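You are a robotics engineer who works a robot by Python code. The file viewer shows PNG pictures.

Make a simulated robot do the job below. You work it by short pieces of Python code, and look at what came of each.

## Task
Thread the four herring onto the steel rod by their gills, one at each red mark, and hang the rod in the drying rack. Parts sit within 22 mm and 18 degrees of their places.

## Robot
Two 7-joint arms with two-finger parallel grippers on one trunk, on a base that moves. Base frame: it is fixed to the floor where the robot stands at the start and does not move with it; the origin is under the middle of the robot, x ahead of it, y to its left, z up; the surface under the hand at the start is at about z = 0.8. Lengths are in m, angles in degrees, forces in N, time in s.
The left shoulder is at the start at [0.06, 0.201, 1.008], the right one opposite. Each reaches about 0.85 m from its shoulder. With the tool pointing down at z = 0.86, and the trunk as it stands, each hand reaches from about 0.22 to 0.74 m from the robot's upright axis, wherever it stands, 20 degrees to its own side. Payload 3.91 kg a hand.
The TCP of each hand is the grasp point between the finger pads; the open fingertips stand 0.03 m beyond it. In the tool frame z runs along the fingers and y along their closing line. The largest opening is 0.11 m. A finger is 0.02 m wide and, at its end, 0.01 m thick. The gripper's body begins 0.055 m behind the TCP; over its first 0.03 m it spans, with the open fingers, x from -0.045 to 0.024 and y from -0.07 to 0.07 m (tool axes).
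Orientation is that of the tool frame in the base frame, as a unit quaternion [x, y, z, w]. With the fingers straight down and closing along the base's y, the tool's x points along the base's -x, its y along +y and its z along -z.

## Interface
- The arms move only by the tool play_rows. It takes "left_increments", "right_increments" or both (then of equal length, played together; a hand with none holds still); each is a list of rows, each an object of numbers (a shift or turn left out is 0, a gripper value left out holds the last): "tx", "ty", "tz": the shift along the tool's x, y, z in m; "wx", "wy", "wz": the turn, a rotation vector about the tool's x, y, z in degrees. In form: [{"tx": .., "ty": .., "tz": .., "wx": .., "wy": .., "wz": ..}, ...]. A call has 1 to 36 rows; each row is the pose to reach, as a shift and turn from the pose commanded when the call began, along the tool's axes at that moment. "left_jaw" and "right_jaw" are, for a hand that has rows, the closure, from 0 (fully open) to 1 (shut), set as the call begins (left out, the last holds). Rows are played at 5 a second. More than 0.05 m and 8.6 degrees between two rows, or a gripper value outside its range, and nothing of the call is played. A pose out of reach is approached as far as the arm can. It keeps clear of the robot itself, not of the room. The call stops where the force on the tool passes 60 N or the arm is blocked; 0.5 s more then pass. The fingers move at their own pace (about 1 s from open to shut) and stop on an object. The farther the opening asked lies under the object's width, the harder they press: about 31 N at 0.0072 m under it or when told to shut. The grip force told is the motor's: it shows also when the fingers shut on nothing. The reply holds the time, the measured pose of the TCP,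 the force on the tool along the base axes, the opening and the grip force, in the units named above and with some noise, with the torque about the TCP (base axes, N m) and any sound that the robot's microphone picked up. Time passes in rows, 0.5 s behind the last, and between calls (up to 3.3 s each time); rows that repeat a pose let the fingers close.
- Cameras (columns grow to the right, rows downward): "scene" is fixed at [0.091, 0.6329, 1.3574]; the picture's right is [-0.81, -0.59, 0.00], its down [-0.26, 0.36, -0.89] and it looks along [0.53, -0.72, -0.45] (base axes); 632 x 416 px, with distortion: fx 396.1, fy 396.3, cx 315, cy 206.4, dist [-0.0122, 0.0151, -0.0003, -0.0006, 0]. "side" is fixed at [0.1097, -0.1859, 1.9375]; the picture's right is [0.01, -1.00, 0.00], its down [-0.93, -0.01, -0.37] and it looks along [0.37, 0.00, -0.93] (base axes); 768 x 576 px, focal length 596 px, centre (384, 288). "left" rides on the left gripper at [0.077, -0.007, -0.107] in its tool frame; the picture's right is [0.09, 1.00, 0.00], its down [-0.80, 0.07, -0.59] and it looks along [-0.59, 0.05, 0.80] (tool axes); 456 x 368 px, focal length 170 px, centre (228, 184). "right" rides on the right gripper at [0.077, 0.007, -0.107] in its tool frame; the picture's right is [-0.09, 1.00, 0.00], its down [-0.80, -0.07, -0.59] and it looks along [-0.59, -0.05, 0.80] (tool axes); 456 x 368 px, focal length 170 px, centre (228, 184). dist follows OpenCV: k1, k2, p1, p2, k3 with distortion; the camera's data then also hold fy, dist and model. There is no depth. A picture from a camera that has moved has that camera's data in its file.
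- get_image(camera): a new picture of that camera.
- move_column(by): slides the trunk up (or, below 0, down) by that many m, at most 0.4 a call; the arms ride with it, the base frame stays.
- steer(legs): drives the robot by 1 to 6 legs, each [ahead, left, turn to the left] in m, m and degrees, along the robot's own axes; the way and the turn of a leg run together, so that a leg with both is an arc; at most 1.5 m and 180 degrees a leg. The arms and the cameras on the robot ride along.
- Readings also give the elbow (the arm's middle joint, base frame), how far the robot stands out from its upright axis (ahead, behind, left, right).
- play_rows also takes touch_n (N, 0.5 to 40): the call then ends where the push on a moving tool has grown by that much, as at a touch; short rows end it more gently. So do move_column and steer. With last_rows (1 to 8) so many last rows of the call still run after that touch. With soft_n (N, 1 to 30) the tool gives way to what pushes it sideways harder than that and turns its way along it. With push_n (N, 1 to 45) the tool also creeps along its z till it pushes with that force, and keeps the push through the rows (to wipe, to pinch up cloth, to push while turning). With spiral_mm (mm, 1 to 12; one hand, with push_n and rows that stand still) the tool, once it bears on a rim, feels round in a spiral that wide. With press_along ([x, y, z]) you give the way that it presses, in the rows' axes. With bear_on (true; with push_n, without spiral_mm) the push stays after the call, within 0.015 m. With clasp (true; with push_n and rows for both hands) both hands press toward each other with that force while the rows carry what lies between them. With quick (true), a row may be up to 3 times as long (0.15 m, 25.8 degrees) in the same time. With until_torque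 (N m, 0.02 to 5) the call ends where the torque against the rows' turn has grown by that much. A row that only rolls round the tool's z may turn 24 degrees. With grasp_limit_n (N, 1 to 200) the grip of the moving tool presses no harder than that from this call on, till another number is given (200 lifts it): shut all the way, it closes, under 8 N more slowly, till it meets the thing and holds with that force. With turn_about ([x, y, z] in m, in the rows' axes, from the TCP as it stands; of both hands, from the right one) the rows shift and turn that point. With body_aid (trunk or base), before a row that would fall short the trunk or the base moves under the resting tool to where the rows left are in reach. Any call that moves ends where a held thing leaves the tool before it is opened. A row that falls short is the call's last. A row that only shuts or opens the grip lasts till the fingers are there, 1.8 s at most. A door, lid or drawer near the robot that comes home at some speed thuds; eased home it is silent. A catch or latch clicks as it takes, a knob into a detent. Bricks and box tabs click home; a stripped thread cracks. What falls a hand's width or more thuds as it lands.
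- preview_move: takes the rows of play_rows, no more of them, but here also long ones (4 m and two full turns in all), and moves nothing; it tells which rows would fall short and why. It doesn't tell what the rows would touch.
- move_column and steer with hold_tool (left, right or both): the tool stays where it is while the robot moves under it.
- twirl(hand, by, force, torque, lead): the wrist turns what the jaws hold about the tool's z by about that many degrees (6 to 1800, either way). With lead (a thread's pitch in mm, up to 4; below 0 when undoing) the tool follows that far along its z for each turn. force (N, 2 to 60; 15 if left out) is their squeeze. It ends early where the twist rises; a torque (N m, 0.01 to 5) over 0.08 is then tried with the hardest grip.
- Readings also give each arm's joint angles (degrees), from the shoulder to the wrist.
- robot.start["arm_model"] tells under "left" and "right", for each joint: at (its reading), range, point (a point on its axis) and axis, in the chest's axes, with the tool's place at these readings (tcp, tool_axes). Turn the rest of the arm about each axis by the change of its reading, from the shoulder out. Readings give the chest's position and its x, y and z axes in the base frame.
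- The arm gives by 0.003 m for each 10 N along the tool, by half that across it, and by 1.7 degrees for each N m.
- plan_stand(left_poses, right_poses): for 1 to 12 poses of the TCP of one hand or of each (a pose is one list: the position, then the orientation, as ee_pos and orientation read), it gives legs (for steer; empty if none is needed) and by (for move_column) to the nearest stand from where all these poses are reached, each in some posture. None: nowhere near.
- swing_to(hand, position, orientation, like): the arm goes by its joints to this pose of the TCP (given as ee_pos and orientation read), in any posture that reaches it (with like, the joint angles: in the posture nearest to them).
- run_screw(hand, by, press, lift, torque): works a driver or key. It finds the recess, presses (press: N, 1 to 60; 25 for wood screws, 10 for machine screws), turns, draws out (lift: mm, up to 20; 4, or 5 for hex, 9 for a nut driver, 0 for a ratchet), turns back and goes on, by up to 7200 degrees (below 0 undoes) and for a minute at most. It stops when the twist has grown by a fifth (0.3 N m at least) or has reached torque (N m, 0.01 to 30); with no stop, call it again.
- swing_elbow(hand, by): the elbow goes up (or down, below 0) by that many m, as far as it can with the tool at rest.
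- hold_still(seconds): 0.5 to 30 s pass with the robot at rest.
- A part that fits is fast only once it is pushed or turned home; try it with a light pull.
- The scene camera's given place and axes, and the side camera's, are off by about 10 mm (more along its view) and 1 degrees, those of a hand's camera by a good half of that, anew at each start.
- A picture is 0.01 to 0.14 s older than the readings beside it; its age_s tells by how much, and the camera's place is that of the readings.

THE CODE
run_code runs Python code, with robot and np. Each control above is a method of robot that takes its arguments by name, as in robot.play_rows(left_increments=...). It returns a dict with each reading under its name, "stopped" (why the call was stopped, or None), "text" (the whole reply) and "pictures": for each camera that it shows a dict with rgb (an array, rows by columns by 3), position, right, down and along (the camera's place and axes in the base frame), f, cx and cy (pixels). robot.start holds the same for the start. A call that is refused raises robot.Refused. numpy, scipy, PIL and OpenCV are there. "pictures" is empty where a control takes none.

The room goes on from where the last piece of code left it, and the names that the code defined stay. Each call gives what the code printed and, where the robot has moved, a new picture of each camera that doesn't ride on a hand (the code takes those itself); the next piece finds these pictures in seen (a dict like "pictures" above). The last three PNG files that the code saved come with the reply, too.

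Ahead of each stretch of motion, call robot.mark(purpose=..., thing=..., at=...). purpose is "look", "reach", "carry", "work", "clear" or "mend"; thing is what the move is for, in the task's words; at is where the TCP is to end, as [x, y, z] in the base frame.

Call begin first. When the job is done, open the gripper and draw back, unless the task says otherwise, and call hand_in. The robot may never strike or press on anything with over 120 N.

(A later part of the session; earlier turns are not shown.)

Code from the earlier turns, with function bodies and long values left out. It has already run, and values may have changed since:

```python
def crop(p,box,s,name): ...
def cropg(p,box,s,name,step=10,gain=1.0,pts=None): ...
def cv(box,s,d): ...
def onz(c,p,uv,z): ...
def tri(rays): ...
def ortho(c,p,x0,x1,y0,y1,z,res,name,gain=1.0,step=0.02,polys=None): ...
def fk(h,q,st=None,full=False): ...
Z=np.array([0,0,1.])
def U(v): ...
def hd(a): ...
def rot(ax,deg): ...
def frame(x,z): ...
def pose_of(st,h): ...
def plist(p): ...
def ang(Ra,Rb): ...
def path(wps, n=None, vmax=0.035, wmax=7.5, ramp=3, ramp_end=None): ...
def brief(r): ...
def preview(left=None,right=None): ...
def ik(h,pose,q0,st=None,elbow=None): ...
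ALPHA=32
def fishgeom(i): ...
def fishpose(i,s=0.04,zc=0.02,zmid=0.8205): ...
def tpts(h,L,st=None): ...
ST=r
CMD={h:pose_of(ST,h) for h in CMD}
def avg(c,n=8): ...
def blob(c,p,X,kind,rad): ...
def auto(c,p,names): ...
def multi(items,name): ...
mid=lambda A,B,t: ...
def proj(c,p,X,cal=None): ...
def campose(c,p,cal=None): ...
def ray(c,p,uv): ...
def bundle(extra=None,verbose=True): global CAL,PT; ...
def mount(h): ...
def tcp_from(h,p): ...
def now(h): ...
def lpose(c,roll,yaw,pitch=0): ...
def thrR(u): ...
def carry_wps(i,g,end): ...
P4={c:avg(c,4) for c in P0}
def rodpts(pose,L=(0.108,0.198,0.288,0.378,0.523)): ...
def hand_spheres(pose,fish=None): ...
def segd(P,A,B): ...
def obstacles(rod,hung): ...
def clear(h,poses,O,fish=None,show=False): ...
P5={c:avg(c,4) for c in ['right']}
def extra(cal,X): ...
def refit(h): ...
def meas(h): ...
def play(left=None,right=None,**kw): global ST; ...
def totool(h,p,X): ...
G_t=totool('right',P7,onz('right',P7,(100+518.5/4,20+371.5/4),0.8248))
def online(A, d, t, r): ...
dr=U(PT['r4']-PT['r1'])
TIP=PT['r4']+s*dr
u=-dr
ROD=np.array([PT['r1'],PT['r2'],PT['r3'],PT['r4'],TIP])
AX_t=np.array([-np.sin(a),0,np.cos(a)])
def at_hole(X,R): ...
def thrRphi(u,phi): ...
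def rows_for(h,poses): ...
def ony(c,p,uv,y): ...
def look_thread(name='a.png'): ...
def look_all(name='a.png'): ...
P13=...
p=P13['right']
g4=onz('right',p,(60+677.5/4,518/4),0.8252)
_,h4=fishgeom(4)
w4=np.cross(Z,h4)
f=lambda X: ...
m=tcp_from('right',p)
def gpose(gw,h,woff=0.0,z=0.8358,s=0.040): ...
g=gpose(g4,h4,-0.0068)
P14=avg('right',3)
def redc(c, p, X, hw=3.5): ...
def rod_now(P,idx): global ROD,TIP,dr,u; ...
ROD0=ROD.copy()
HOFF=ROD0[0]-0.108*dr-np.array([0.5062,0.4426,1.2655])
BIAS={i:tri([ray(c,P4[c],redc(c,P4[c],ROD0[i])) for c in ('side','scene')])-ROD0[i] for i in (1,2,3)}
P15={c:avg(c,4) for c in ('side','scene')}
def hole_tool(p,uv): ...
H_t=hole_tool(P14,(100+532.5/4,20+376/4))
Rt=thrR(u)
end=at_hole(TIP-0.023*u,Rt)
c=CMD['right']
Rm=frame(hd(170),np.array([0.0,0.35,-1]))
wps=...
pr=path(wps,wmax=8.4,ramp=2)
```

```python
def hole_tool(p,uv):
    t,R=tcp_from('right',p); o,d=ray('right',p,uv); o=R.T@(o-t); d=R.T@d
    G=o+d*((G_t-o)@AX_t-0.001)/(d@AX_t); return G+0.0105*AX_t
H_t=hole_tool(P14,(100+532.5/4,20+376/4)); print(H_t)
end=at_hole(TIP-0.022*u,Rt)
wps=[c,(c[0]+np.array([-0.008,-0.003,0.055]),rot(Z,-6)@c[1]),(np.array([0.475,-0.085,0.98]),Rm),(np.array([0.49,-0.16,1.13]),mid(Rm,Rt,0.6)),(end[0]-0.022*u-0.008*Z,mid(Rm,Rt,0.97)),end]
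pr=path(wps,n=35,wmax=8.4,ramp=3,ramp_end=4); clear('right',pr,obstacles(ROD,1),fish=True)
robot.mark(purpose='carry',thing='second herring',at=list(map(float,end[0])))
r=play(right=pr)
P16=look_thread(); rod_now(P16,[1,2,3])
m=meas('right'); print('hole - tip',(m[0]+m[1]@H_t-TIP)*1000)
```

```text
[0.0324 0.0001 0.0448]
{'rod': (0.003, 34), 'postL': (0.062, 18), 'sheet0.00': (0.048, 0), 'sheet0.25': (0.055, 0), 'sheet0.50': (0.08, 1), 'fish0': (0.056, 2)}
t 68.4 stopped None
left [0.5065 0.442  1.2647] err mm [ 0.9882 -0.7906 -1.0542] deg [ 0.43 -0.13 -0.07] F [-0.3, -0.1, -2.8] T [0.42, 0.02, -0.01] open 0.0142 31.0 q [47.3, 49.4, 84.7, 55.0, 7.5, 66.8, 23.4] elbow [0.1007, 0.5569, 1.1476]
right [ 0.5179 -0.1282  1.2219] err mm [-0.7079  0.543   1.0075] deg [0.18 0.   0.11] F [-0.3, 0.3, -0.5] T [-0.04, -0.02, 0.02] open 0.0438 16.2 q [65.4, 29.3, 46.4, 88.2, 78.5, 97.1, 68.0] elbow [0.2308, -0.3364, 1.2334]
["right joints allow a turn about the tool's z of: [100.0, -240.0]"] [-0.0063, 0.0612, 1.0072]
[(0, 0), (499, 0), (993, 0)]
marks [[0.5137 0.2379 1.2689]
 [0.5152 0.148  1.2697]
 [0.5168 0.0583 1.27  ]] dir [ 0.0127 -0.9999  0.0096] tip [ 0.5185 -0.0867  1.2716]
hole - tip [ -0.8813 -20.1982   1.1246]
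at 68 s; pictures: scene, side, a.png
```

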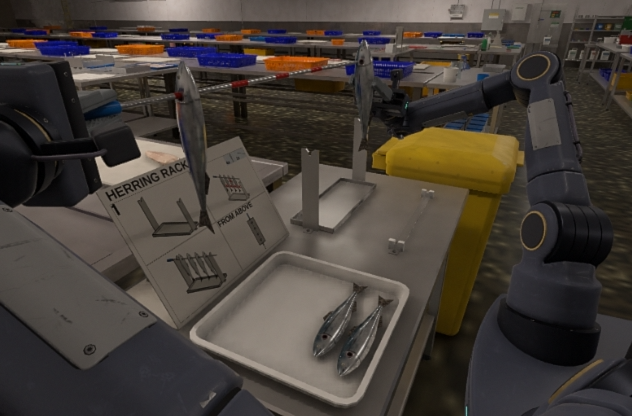

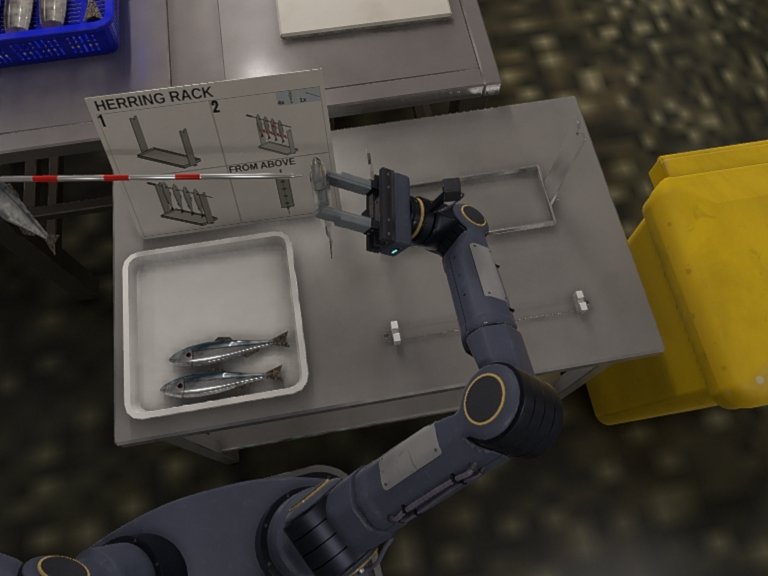

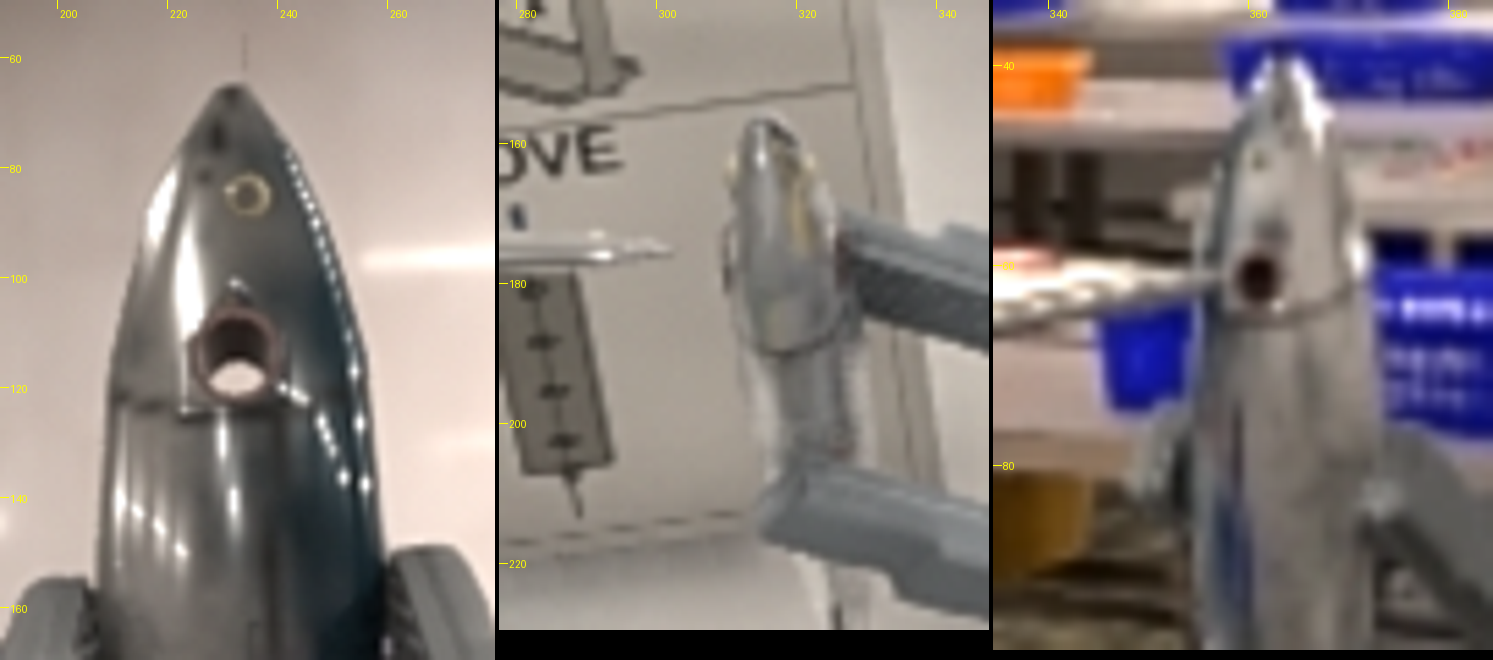

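```python
def thread(i,P,side_u,corr,what):
    s,e=online(ROD[i],dr,*ray('side',P['side'],(side_u,proj('side',P['side'],TIP)[0][1]))); print('way',s)
    c=CMD['right']; corr=np.array(corr); end=(c[0]+corr+(s+0.001)*u-0.001*Z,c[1])
    robot.mark(purpose='work',thing=what+' onto the steel rod, to its red mark',at=list(map(float,end[0])))
    r=play(right=path([c,(c[0]+corr+0.008*u,c[1]),(c[0]+corr+0.052*u,c[1])],vmax=0.005,ramp=1,ramp_end=0),touch_n=4)
    return r,end
r,end=thread(1,P16,318.3,[0.0015,0,0.0005],'second herring')
P17=look_thread('b.png')
if r['stopped'] is None and np.linalg.norm(np.array(r['right_contact_force'])+Z)<2.5:
    a0=P16['right']['rgb'][60:85,215:250].astype(float); a1=P17['right']['rgb'][60:85,215:250].astype(float)
    cc=np.corrcoef(a0.ravel(),a1.ravel())[0,1]; print('nose still',cc)
    if cc>0.95:
        r=play(right=path([CMD['right'],end],vmax=0.018,ramp=3))
        P18=look_all()
```

```text
way 0.3447264086118883
t 71.1 stopped None
left [0.5065 0.4421 1.2647] err mm [ 0.9882 -0.6906 -1.0542] deg [ 0.43 -0.13 -0.07] F [1.1, -0.6, -3.1] T [0.4, 0.01, 0.0] open 0.0142 30.8 q [47.3, 49.4, 84.7, 55.1, 7.5, 66.8, 23.4] elbow [0.1007, 0.5569, 1.1476]
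right [ 0.5192 -0.078   1.2209] err mm [-0.0687 -1.2263 -0.1188] deg [ 0.2  -0.01  0.12] F [-0.6, 0.1, -1.4] T [-0.04, -0.02, 0.0] open 0.0438 15.9 q [60.1, 29.4, 47.2, 92.0, 79.9, 90.7, 63.4] elbow [0.2422, -0.3295, 1.2354]
["right joints allow a turn about the tool's z of: [110.0, -240.0]"] [-0.0063, 0.0613, 1.0072]
[(0, 0), (499, 0), (993, 0)]
nose still 0.9950986401257533
t 76.2 stopped None
left [0.506  0.4416 1.2655] err mm [ 0.4882 -1.1906 -0.2542] deg [ 0.35 -0.16 -0.05] F [0.0, 0.2, -3.1] T [0.42, 0.04, 0.0] open 0.0142 30.9 q [47.4, 49.3, 84.8, 55.2, 7.5, 66.8, 23.4] elbow [0.1007, 0.5569, 1.1476]
right [0.5154 0.2155 1.2169] err mm [-0.1381 -1.4156 -0.3122] deg [0.02 0.03 0.19] F [0.4, -0.1, -1.1] T [-0.04, 0.02, 0.02] open 0.0438 15.7 q [21.7, 46.5, 49.4, 91.2, 92.6, 55.9, 36.9] elbow [0.3645, -0.2194, 1.1935]
["right joints allow a turn about the tool's z of: [130.0, -210.0]"] [-0.006, 0.0609, 1.0072]
[(0, 0), (484, 0), (0, 664), (844, 664)]
at 76 s; pictures: scene, side, b.png, a.png
```

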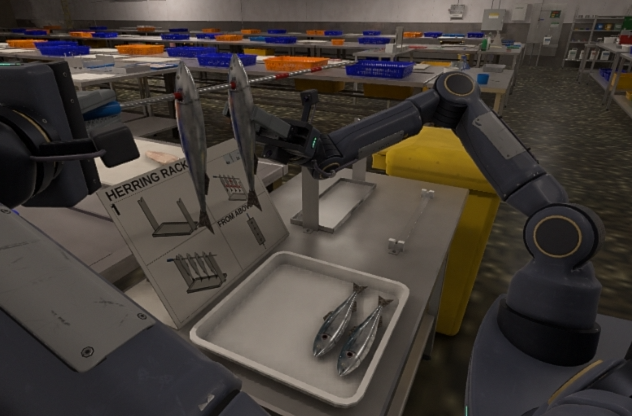

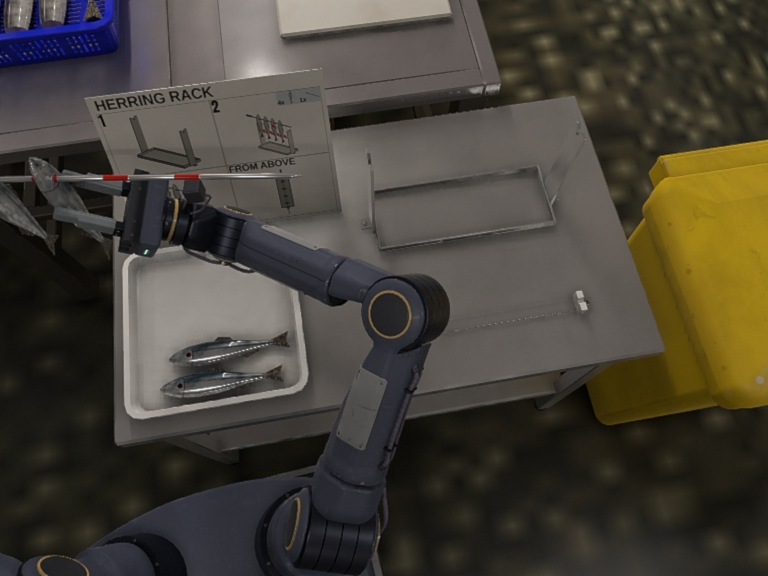

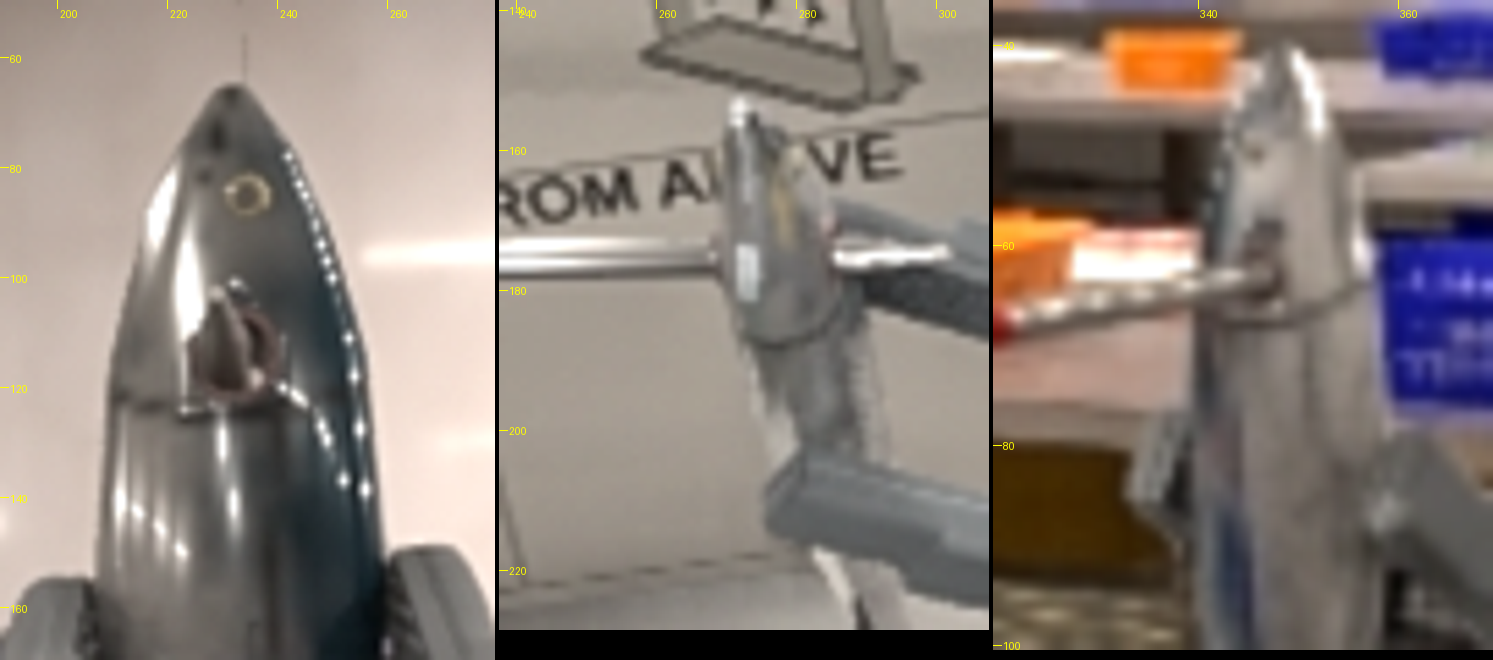

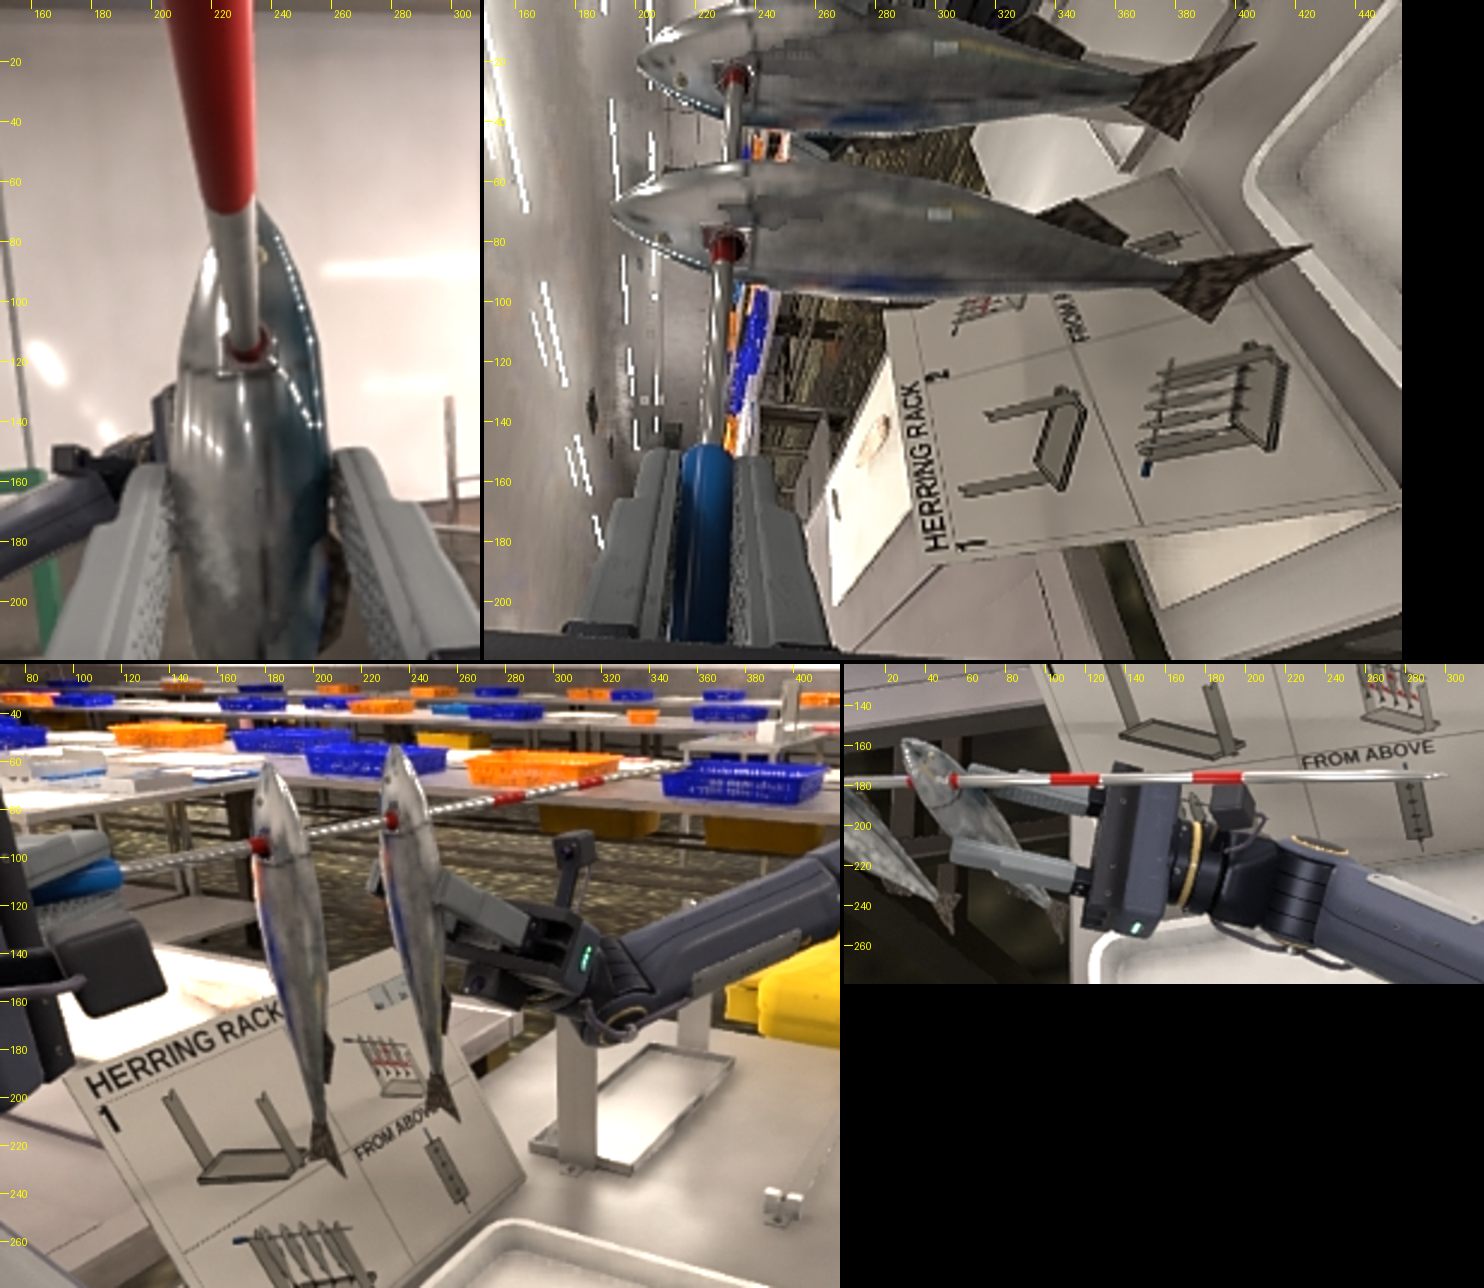

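```python
g2,h2=fishgeom(2); g=gpose(g2,h2,-0.004); pre=gpose(g2,h2,-0.004,0.885)
c=CMD['right']
wps=[c,(c[0]-0.05*u-0.02*Z,c[1]),(np.array([0.47,0.125,1.05]),mid(c[1],g[1],0.5)),pre]
pr=[c]+path(wps,vmax=0.025,wmax=7,ramp=2); print(len(pr)); clear('right',pr[4:],obstacles(ROD,2)); r=preview(right=pr)
if r['text'].startswith('every'):
    robot.mark(purpose='reach',thing='third herring',at=list(map(float,g[0])))
    r=play(right=pr,right_jaw=0.49)
    P19=look_all(); rod_now(P19,[2,3])
    cropg(P19['right'],(60,0,400,240),4,'b.png',step=20,gain=1.3,pts=proj('right',P19['right'],np.array([PT['g1'],PT['g2']])))
```

```text
20
{'rod': (0.048, 0), 'fish1': (0.036, 0)}
every row is in reach
t 81.0 stopped None
left [0.5058 0.4419 1.2651] err mm [ 0.2882 -0.8906 -0.6542] deg [ 0.6  -0.16 -0.15] F [-0.4, -0.2, -3.9] T [0.66, 0.04, 0.05] open 0.0142 30.6 q [47.3, 49.3, 84.7, 55.0, 7.4, 67.0, 23.4] elbow [0.1007, 0.5569, 1.1476]
right [0.4207 0.1271 0.8859] err mm [-0.7501  0.247   0.9   ] deg [ 0.45 -0.36 -0.04] F [-0.3, 0.6, -1.0] T [0.02, 0.0, -0.01] open 0.0557 0.1 q [-5.6, 32.4, 5.1, 111.5, 16.5, 32.4, 89.9] elbow [0.297, -0.151, 1.2864]
["right joints allow a turn about the tool's z of: [120.0, -330.0]"] [-0.0063, 0.061, 1.0072]
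[(0, 0), (484, 0), (0, 664), (844, 664)]
marks [[0.5148 0.1492 1.2677]
 [0.516  0.0596 1.2678]] dir [ 0.0126 -0.9999  0.0025] tip [ 0.5178 -0.0854  1.2682]
at 81 s; pictures: scene, side, a.png, b.png
```

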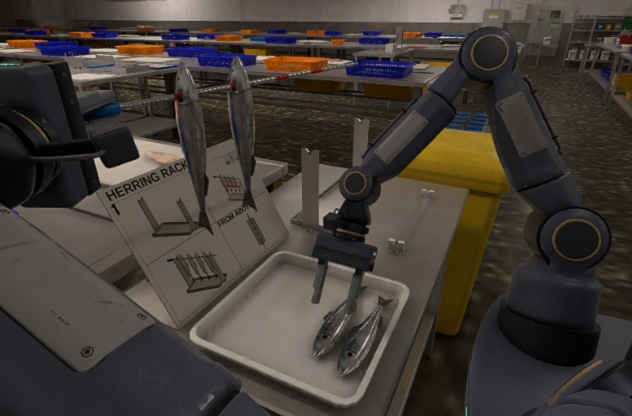

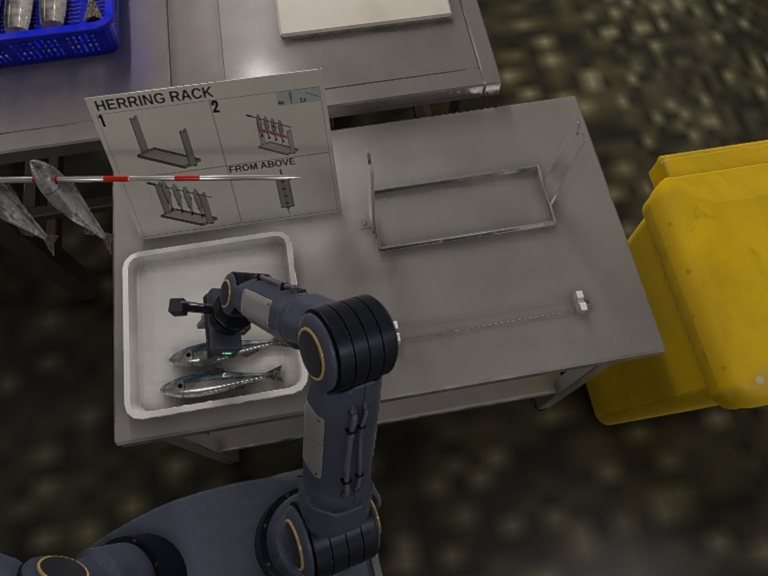

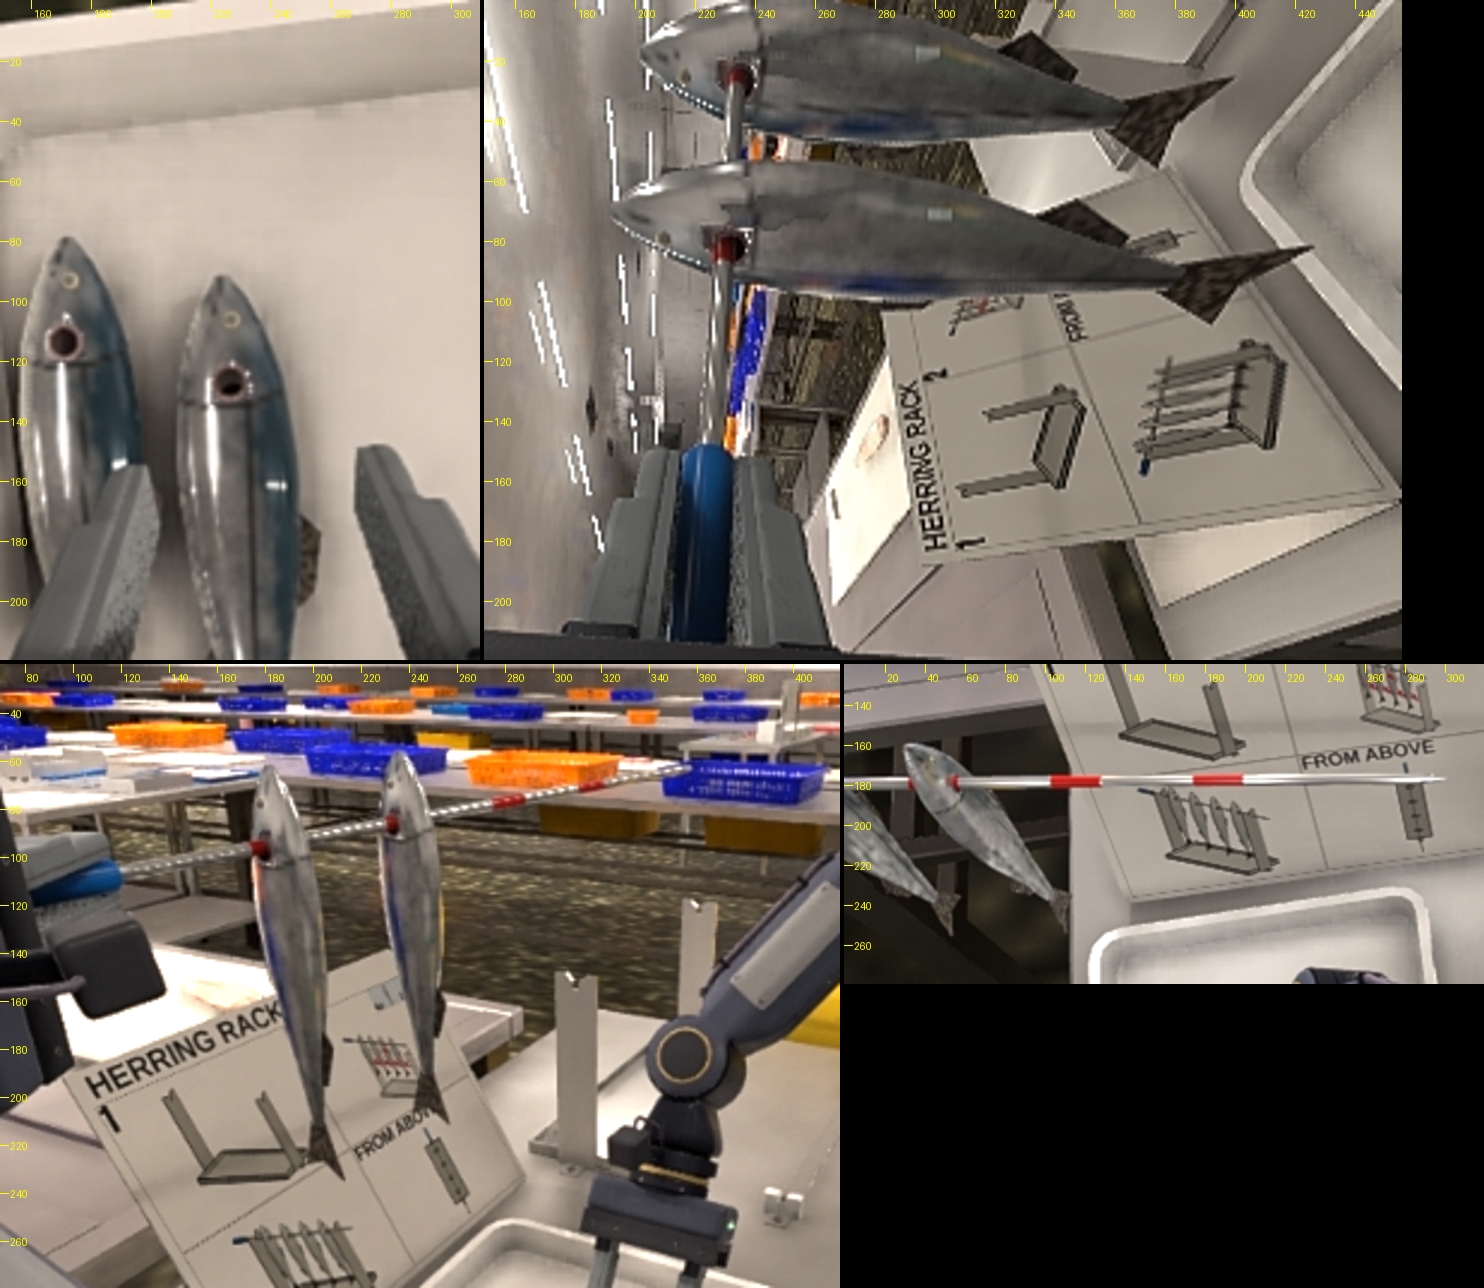

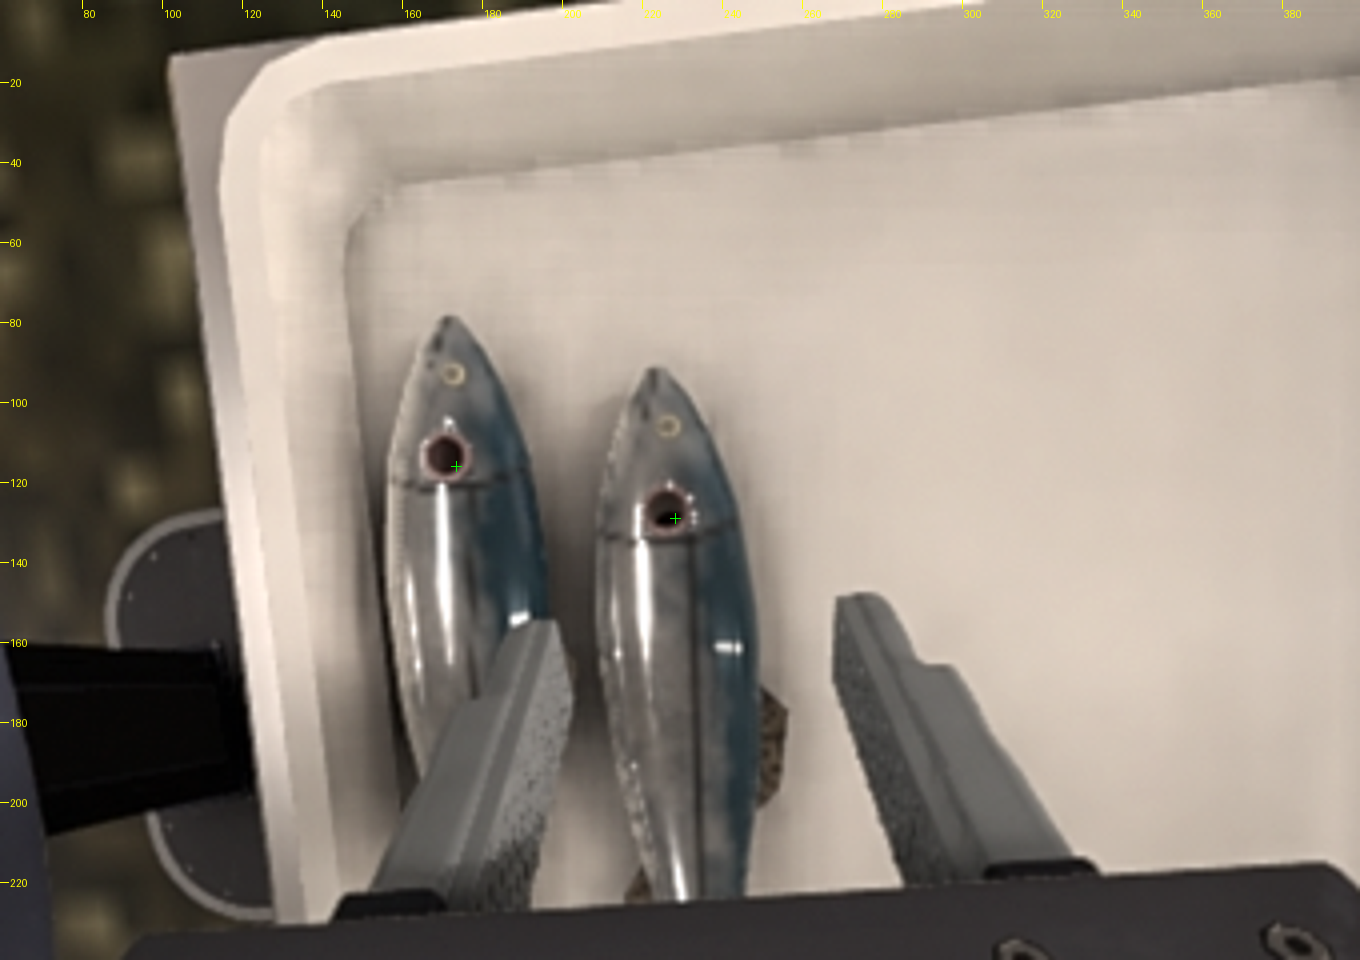

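```python
p=P19['right']; g2=onz('right',p,(60+666.5/4,509.5/4),0.8252); g1=onz('right',p,(60+446/4,456.5/4),0.8252); print(g2,g1)
w2=np.cross(Z,h2); f=lambda X:(round(float((X-g2)@h2),4),round(float((X-g2)@w2),4))
print('belly2',[f(onz('right',p,(60+a_/4,b_/4),0.8148)) for a_,b_ in [(597,540),(597,620),(604,700)]],'back1',[f(onz('right',p,(60+a_/4,b_/4),0.8148)) for a_,b_ in [(541,530),(551,610)]],'nose',f(onz('right',p,(60+655/4,368/4),0.8148)))
m=tcp_from('right',p); off=CMD['right'][0]-m[0]; off[2]=0; print(off)
g=gpose(g2+off,h2,-0.0048,z=0.8355)
pr=path([CMD['right'],gpose(g2+off,h2,-0.0042,0.85),g],vmax=0.006,ramp=1,ramp_end=2)
robot.mark(purpose='reach',thing='third herring',at=list(map(float,g[0])))
r=play(right=pr,touch_n=3)
if meas('right')[0][2]<0.838:
    r=play(right=[CMD['right']],right_jaw=1.0,grasp_limit_n=18)
P20=avg('right',3); cropg(P20,(100,20,380,240),4,'a.png',step=20,gain=1.3)
```

```text
[0.4059 0.1793 0.8252] [0.3468 0.1876 0.8252]
belly2 [(-0.0039, 0.0203), (-0.0258, 0.0224), (-0.0483, 0.0225)] back1 [(0.0003, 0.0356), (-0.0219, 0.0351)] nose (0.04, 0.0003)
[-0.0012 -0.0001  0.    ]
t 83.7 stopped None
left [0.5059 0.4419 1.2651] err mm [ 0.3882 -0.8906 -0.6542] deg [ 0.6  -0.16 -0.15] F [-1.0, 0.2, -3.7] T [0.66, 0.02, 0.0] open 0.0142 30.8 q [47.3, 49.3, 84.7, 55.0, 7.4, 67.0, 23.4] elbow [0.1007, 0.5569, 1.1476]
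right [0.4203 0.1301 0.8349] err mm [ 1.237   1.8591 -0.6   ] deg [-0.04  0.19 -0.04] F [0.1, -0.7, 0.5] T [0.0, -0.01, 0.04] open 0.0557 0.0 q [-1.3, 40.0, 7.6, 111.9, 15.7, 25.3, 87.0] elbow [0.3328, -0.145, 1.2514]
["right joints allow a turn about the tool's z of: [120.0, -330.0]"] [-0.0062, 0.0609, 1.0073]
t 84.8 stopped None
left [0.5059 0.4419 1.2651] err mm [ 0.3882 -0.8906 -0.6542] deg [ 0.6  -0.16 -0.15] F [0.6, -0.1, -3.7] T [0.68, 0.07, -0.04] open 0.0142 31.0 q [47.3, 49.3, 84.7, 55.0, 7.4, 67.0, 23.4] elbow [0.1007, 0.5569, 1.1476]
right [0.4196 0.1289 0.836 ] err mm [0.4004 0.27   0.4727] deg [-0.06  0.06 -0.08] F [-0.6, 0.1, 0.5] T [-0.02, 0.01, 0.0] open 0.0436 16.2 q [-1.4, 39.9, 7.6, 112.1, 15.8, 25.2, 87.0] elbow [0.3322, -0.1453, 1.2526]
['left_mean force: [-0.16, -0.19, -3.94]', 'right_mean force: [-0.02, -0.11, 0.17]', "right joints allow a turn about the tool's z of: [120.0, -330.0]"] [-0.0062, 0.061, 1.0072]
at 85 s; pictures: scene, side, a.png
```

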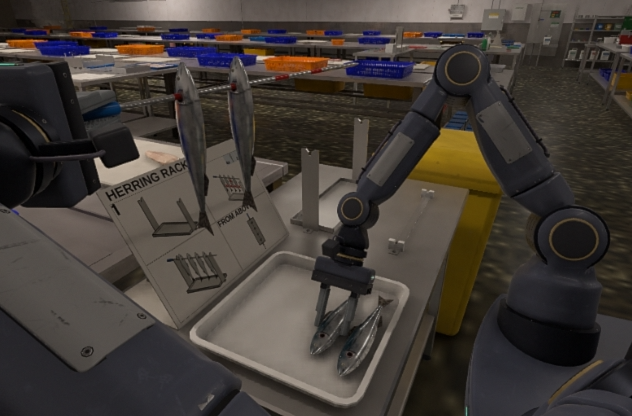

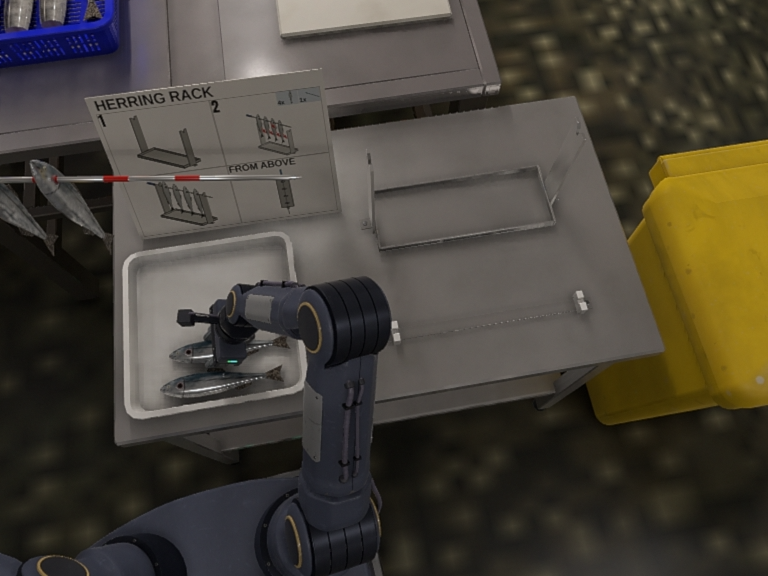

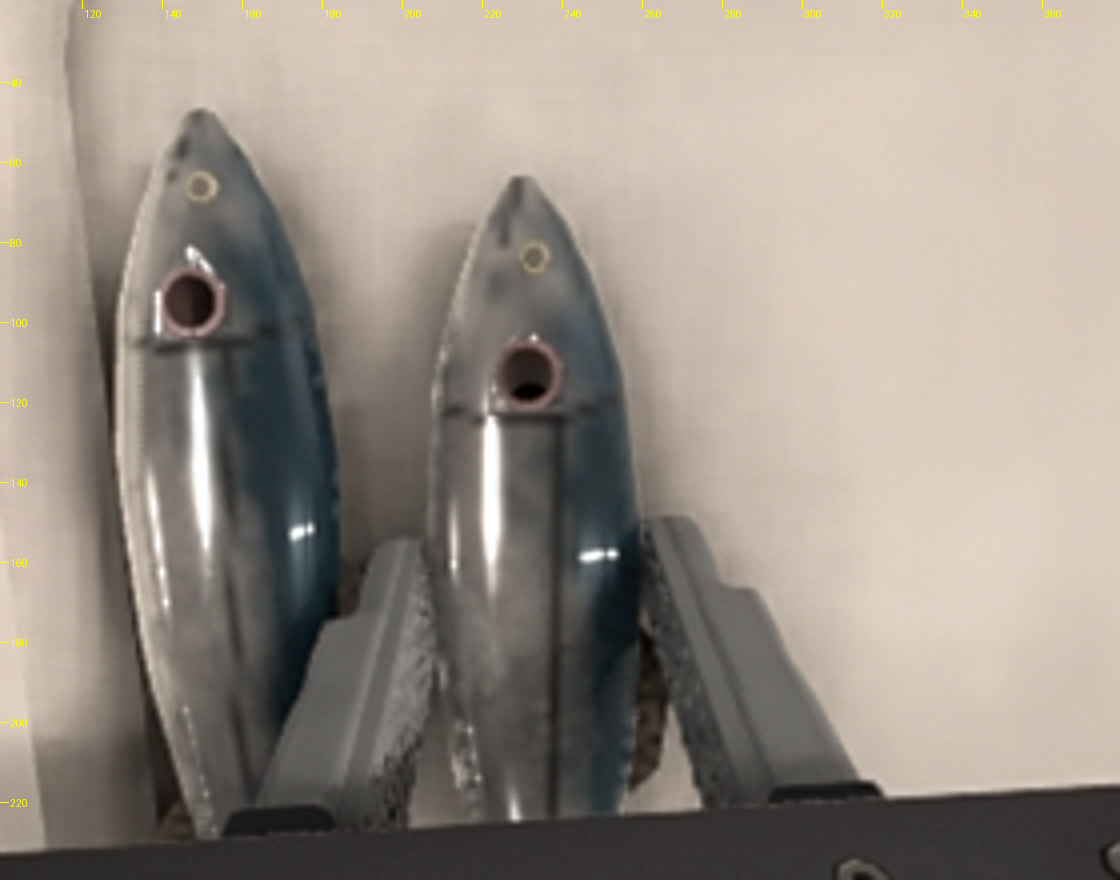

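```python
def carry_near(what,hung):
    global Rt
    Rt=thrR(u); end=at_hole(TIP-0.022*u,Rt); c=CMD['right']
    wps=[c,(c[0]+np.array([0.004,-0.004,0.055]),c[1]),(np.array([0.475,-0.12,1.06]),mid(c[1],Rt,0.55)),(end[0]-0.022*u-0.008*Z,mid(c[1],Rt,0.97)),end]
    pr=path(wps,vmax=0.028,wmax=7,ramp=3,ramp_end=5); print(len(pr)); clear('right',pr,obstacles(ROD,hung),fish=True)
    a=np.radians(ALPHA); print('tail z',[round(float((p+R@(np.array([0,0,0.024])-0.15*np.array([np.cos(a),0,np.sin(a)])))[2]),3) for p,R in pr])
    if preview(right=pr)['text'].startswith('every'):
        robot.mark(purpose='carry',thing=what,at=list(map(float,end[0])))
        return play(right=pr)
H_t=hole_tool(P20,(100+528/4,20+374/4)); print(H_t)
r=carry_near('third herring',2)
P21=look_thread(); rod_now(P21,[2,3])
m=meas('right'); print('hole - tip',(m[0]+m[1]@H_t-TIP)*1000)
```

```text
[ 0.0328 -0.0007  0.045 ]
24
{'rod': (0.003, 23)}
tail z [0.822, 0.836, 0.856, 0.882, 0.899, 0.908, 0.913, 0.915, 0.916, 0.917, 0.918, 0.92, 0.924, 0.932, 0.946, 0.964, 0.984, 1.006, 1.03, 1.051, 1.068, 1.076, 1.078, 1.079]
every row is in reach
t 89.9 stopped None
left [0.5084 0.4423 1.2656] err mm [ 2.8882 -0.4906 -0.1542] deg [ 0.6  -0.16 -0.15] F [0.3, 0.2, -3.5] T [0.68, 0.08, 0.01] open 0.0142 30.7 q [47.2, 49.3, 84.6, 55.0, 7.4, 67.0, 23.4] elbow [0.1007, 0.5569, 1.1476]
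right [ 0.5195 -0.1287  1.2157] err mm [ 0.4312 -0.3763 -0.9568] deg [ 0.12 -0.13  0.37] F [0.3, -0.2, -1.2] T [-0.02, -0.04, 0.0] open 0.0433 16.4 q [51.7, 25.9, 25.7, 87.8, 85.9, 105.6, 66.2] elbow [0.2468, -0.3035, 1.2526]
["right joints allow a turn about the tool's z of: [100.0, -240.0]"] [-0.0048, 0.0617, 1.0079]
[(0, 0), (499, 0), (993, 0)]
marks [[0.5151 0.1482 1.2673]
 [0.5164 0.0586 1.2671]] dir [ 0.0063 -1.     -0.0008] tip [ 0.5172 -0.0865  1.267 ]
hole - tip [  1.7968 -22.1029  -0.3554]
at 90 s; pictures: scene, side, a.png
```

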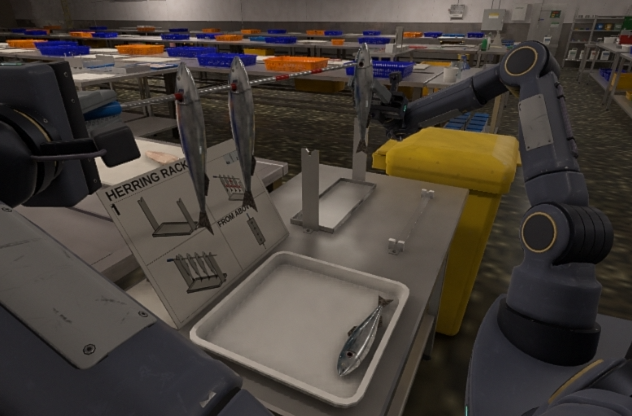

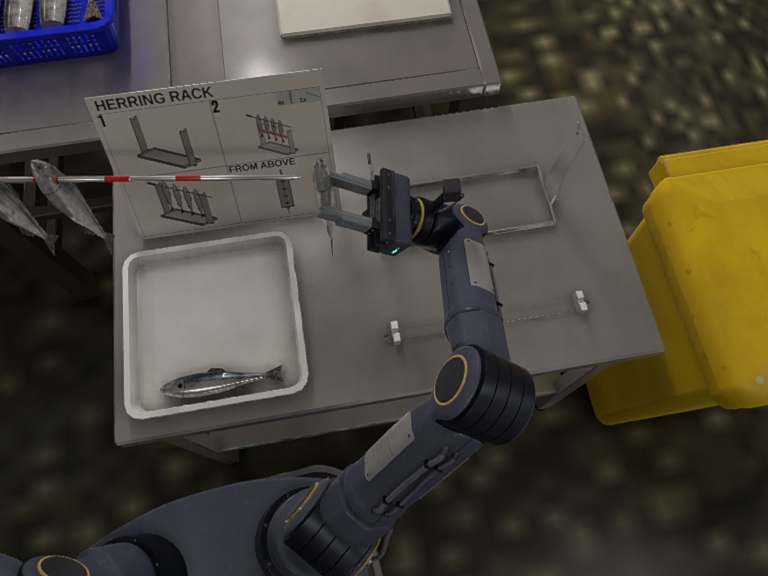

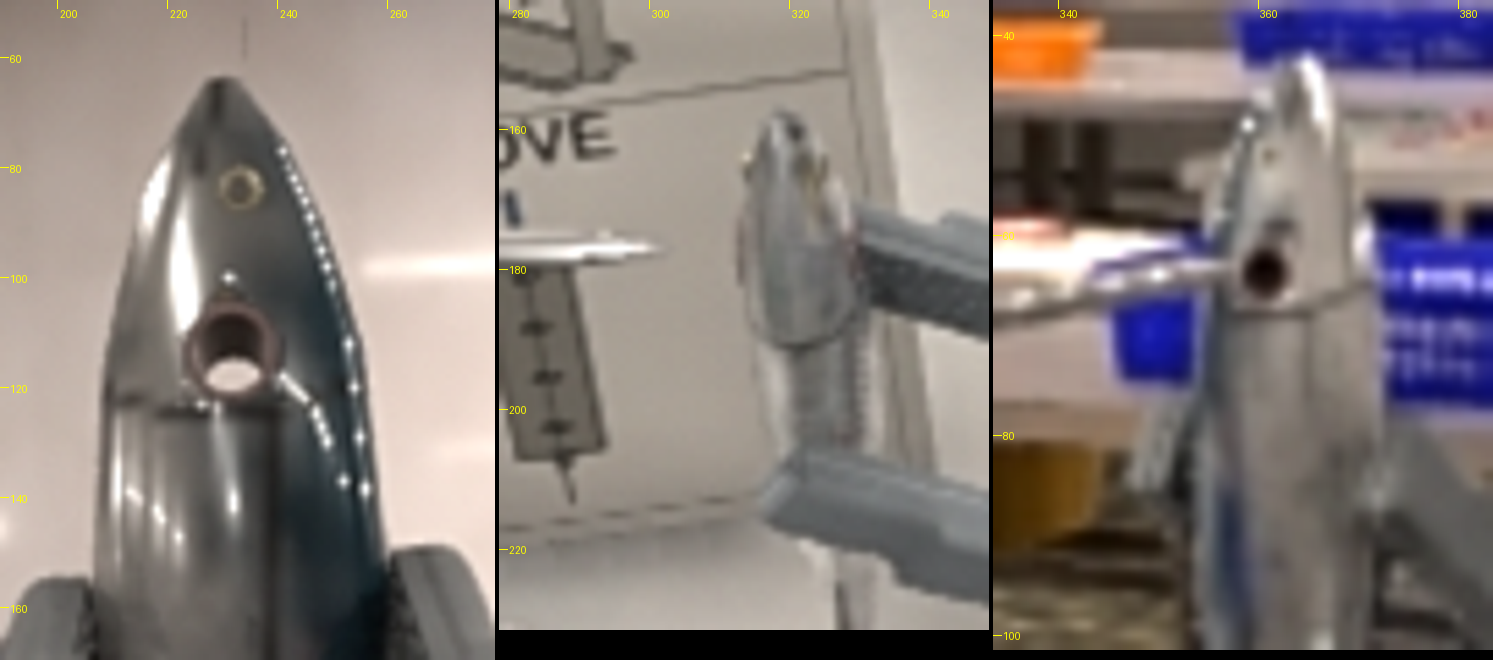

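```python
dr=U([0.0122,-1,0.001]); u=-dr
r,end=thread(2,P21,321.6,[-0.001,0,0.0012],'third herring')
P22=look_thread('b.png')
if r['stopped'] is None and np.linalg.norm(np.array(r['right_contact_force'])+Z)<2.5:
    a0=P21['right']['rgb'][60:85,215:250].astype(float); a1=P22['right']['rgb'][60:85,215:250].astype(float)
    cc=np.corrcoef(a0.ravel(),a1.ravel())[0,1]; print('nose still',cc)
    if cc>0.95:
        pr=path([CMD['right'],end],vmax=0.018,ramp=3); pr+=[(end[0]-k*Z,end[1]) for k in (0.0015,0.003)]
        r=play(right=pr)
        P23=look_all()
```

```text
way 0.2592202723037482
t 93.3 stopped None
left [0.5083 0.4423 1.2656] err mm [ 2.7882 -0.4906 -0.1542] deg [ 0.58 -0.09 -0.23] F [0.4, -0.1, -4.1] T [0.68, 0.01, -0.03] open 0.0142 31.1 q [47.2, 49.3, 84.7, 54.9, 7.4, 67.1, 23.4] elbow [0.1007, 0.5569, 1.1476]
right [ 0.5174 -0.0756  1.2166] err mm [-0.3437  0.888  -0.8229] deg [-0.06  0.05  0.13] F [0.0, -1.0, -1.5] T [-0.04, 0.02, 0.04] open 0.0433 16.2 q [47.1, 24.8, 27.3, 93.1, 87.2, 99.5, 61.3] elbow [0.2466, -0.2894, 1.2601]
["right joints allow a turn about the tool's z of: [110.0, -230.0]"] [-0.0048, 0.0618, 1.0079]
[(0, 0), (499, 0), (993, 0)]
nose still 0.9954223258453163
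t 97.0 stopped None
left [0.5081 0.4428 1.2654] err mm [ 2.5882  0.0094 -0.3542] deg [ 0.84 -0.09 -0.17] F [-0.4, 0.0, -4.5] T [0.79, -0.02, -0.03] open 0.0142 31.8 q [47.2, 49.3, 84.6, 55.0, 7.3, 67.1, 23.3] elbow [0.101, 0.5596, 1.1512]
right [0.5144 0.1335 1.213 ] err mm [-0.8036  1.7833 -0.2147] deg [-0.05 -0.09  0.21] F [-0.1, 0.2, -0.2] T [-0.02, 0.03, -0.05] open 0.0433 15.9 q [23.7, 34.3, 33.7, 96.8, 96.0, 73.5, 43.0] elbow [0.3137, -0.2372, 1.2452]
["right joints allow a turn about the tool's z of: [130.0, -210.0]"] [-0.0047, 0.0622, 1.0079]
[(0, 0), (484, 0), (0, 664), (844, 664)]
at 97 s; pictures: scene, side, b.png, a.png
```

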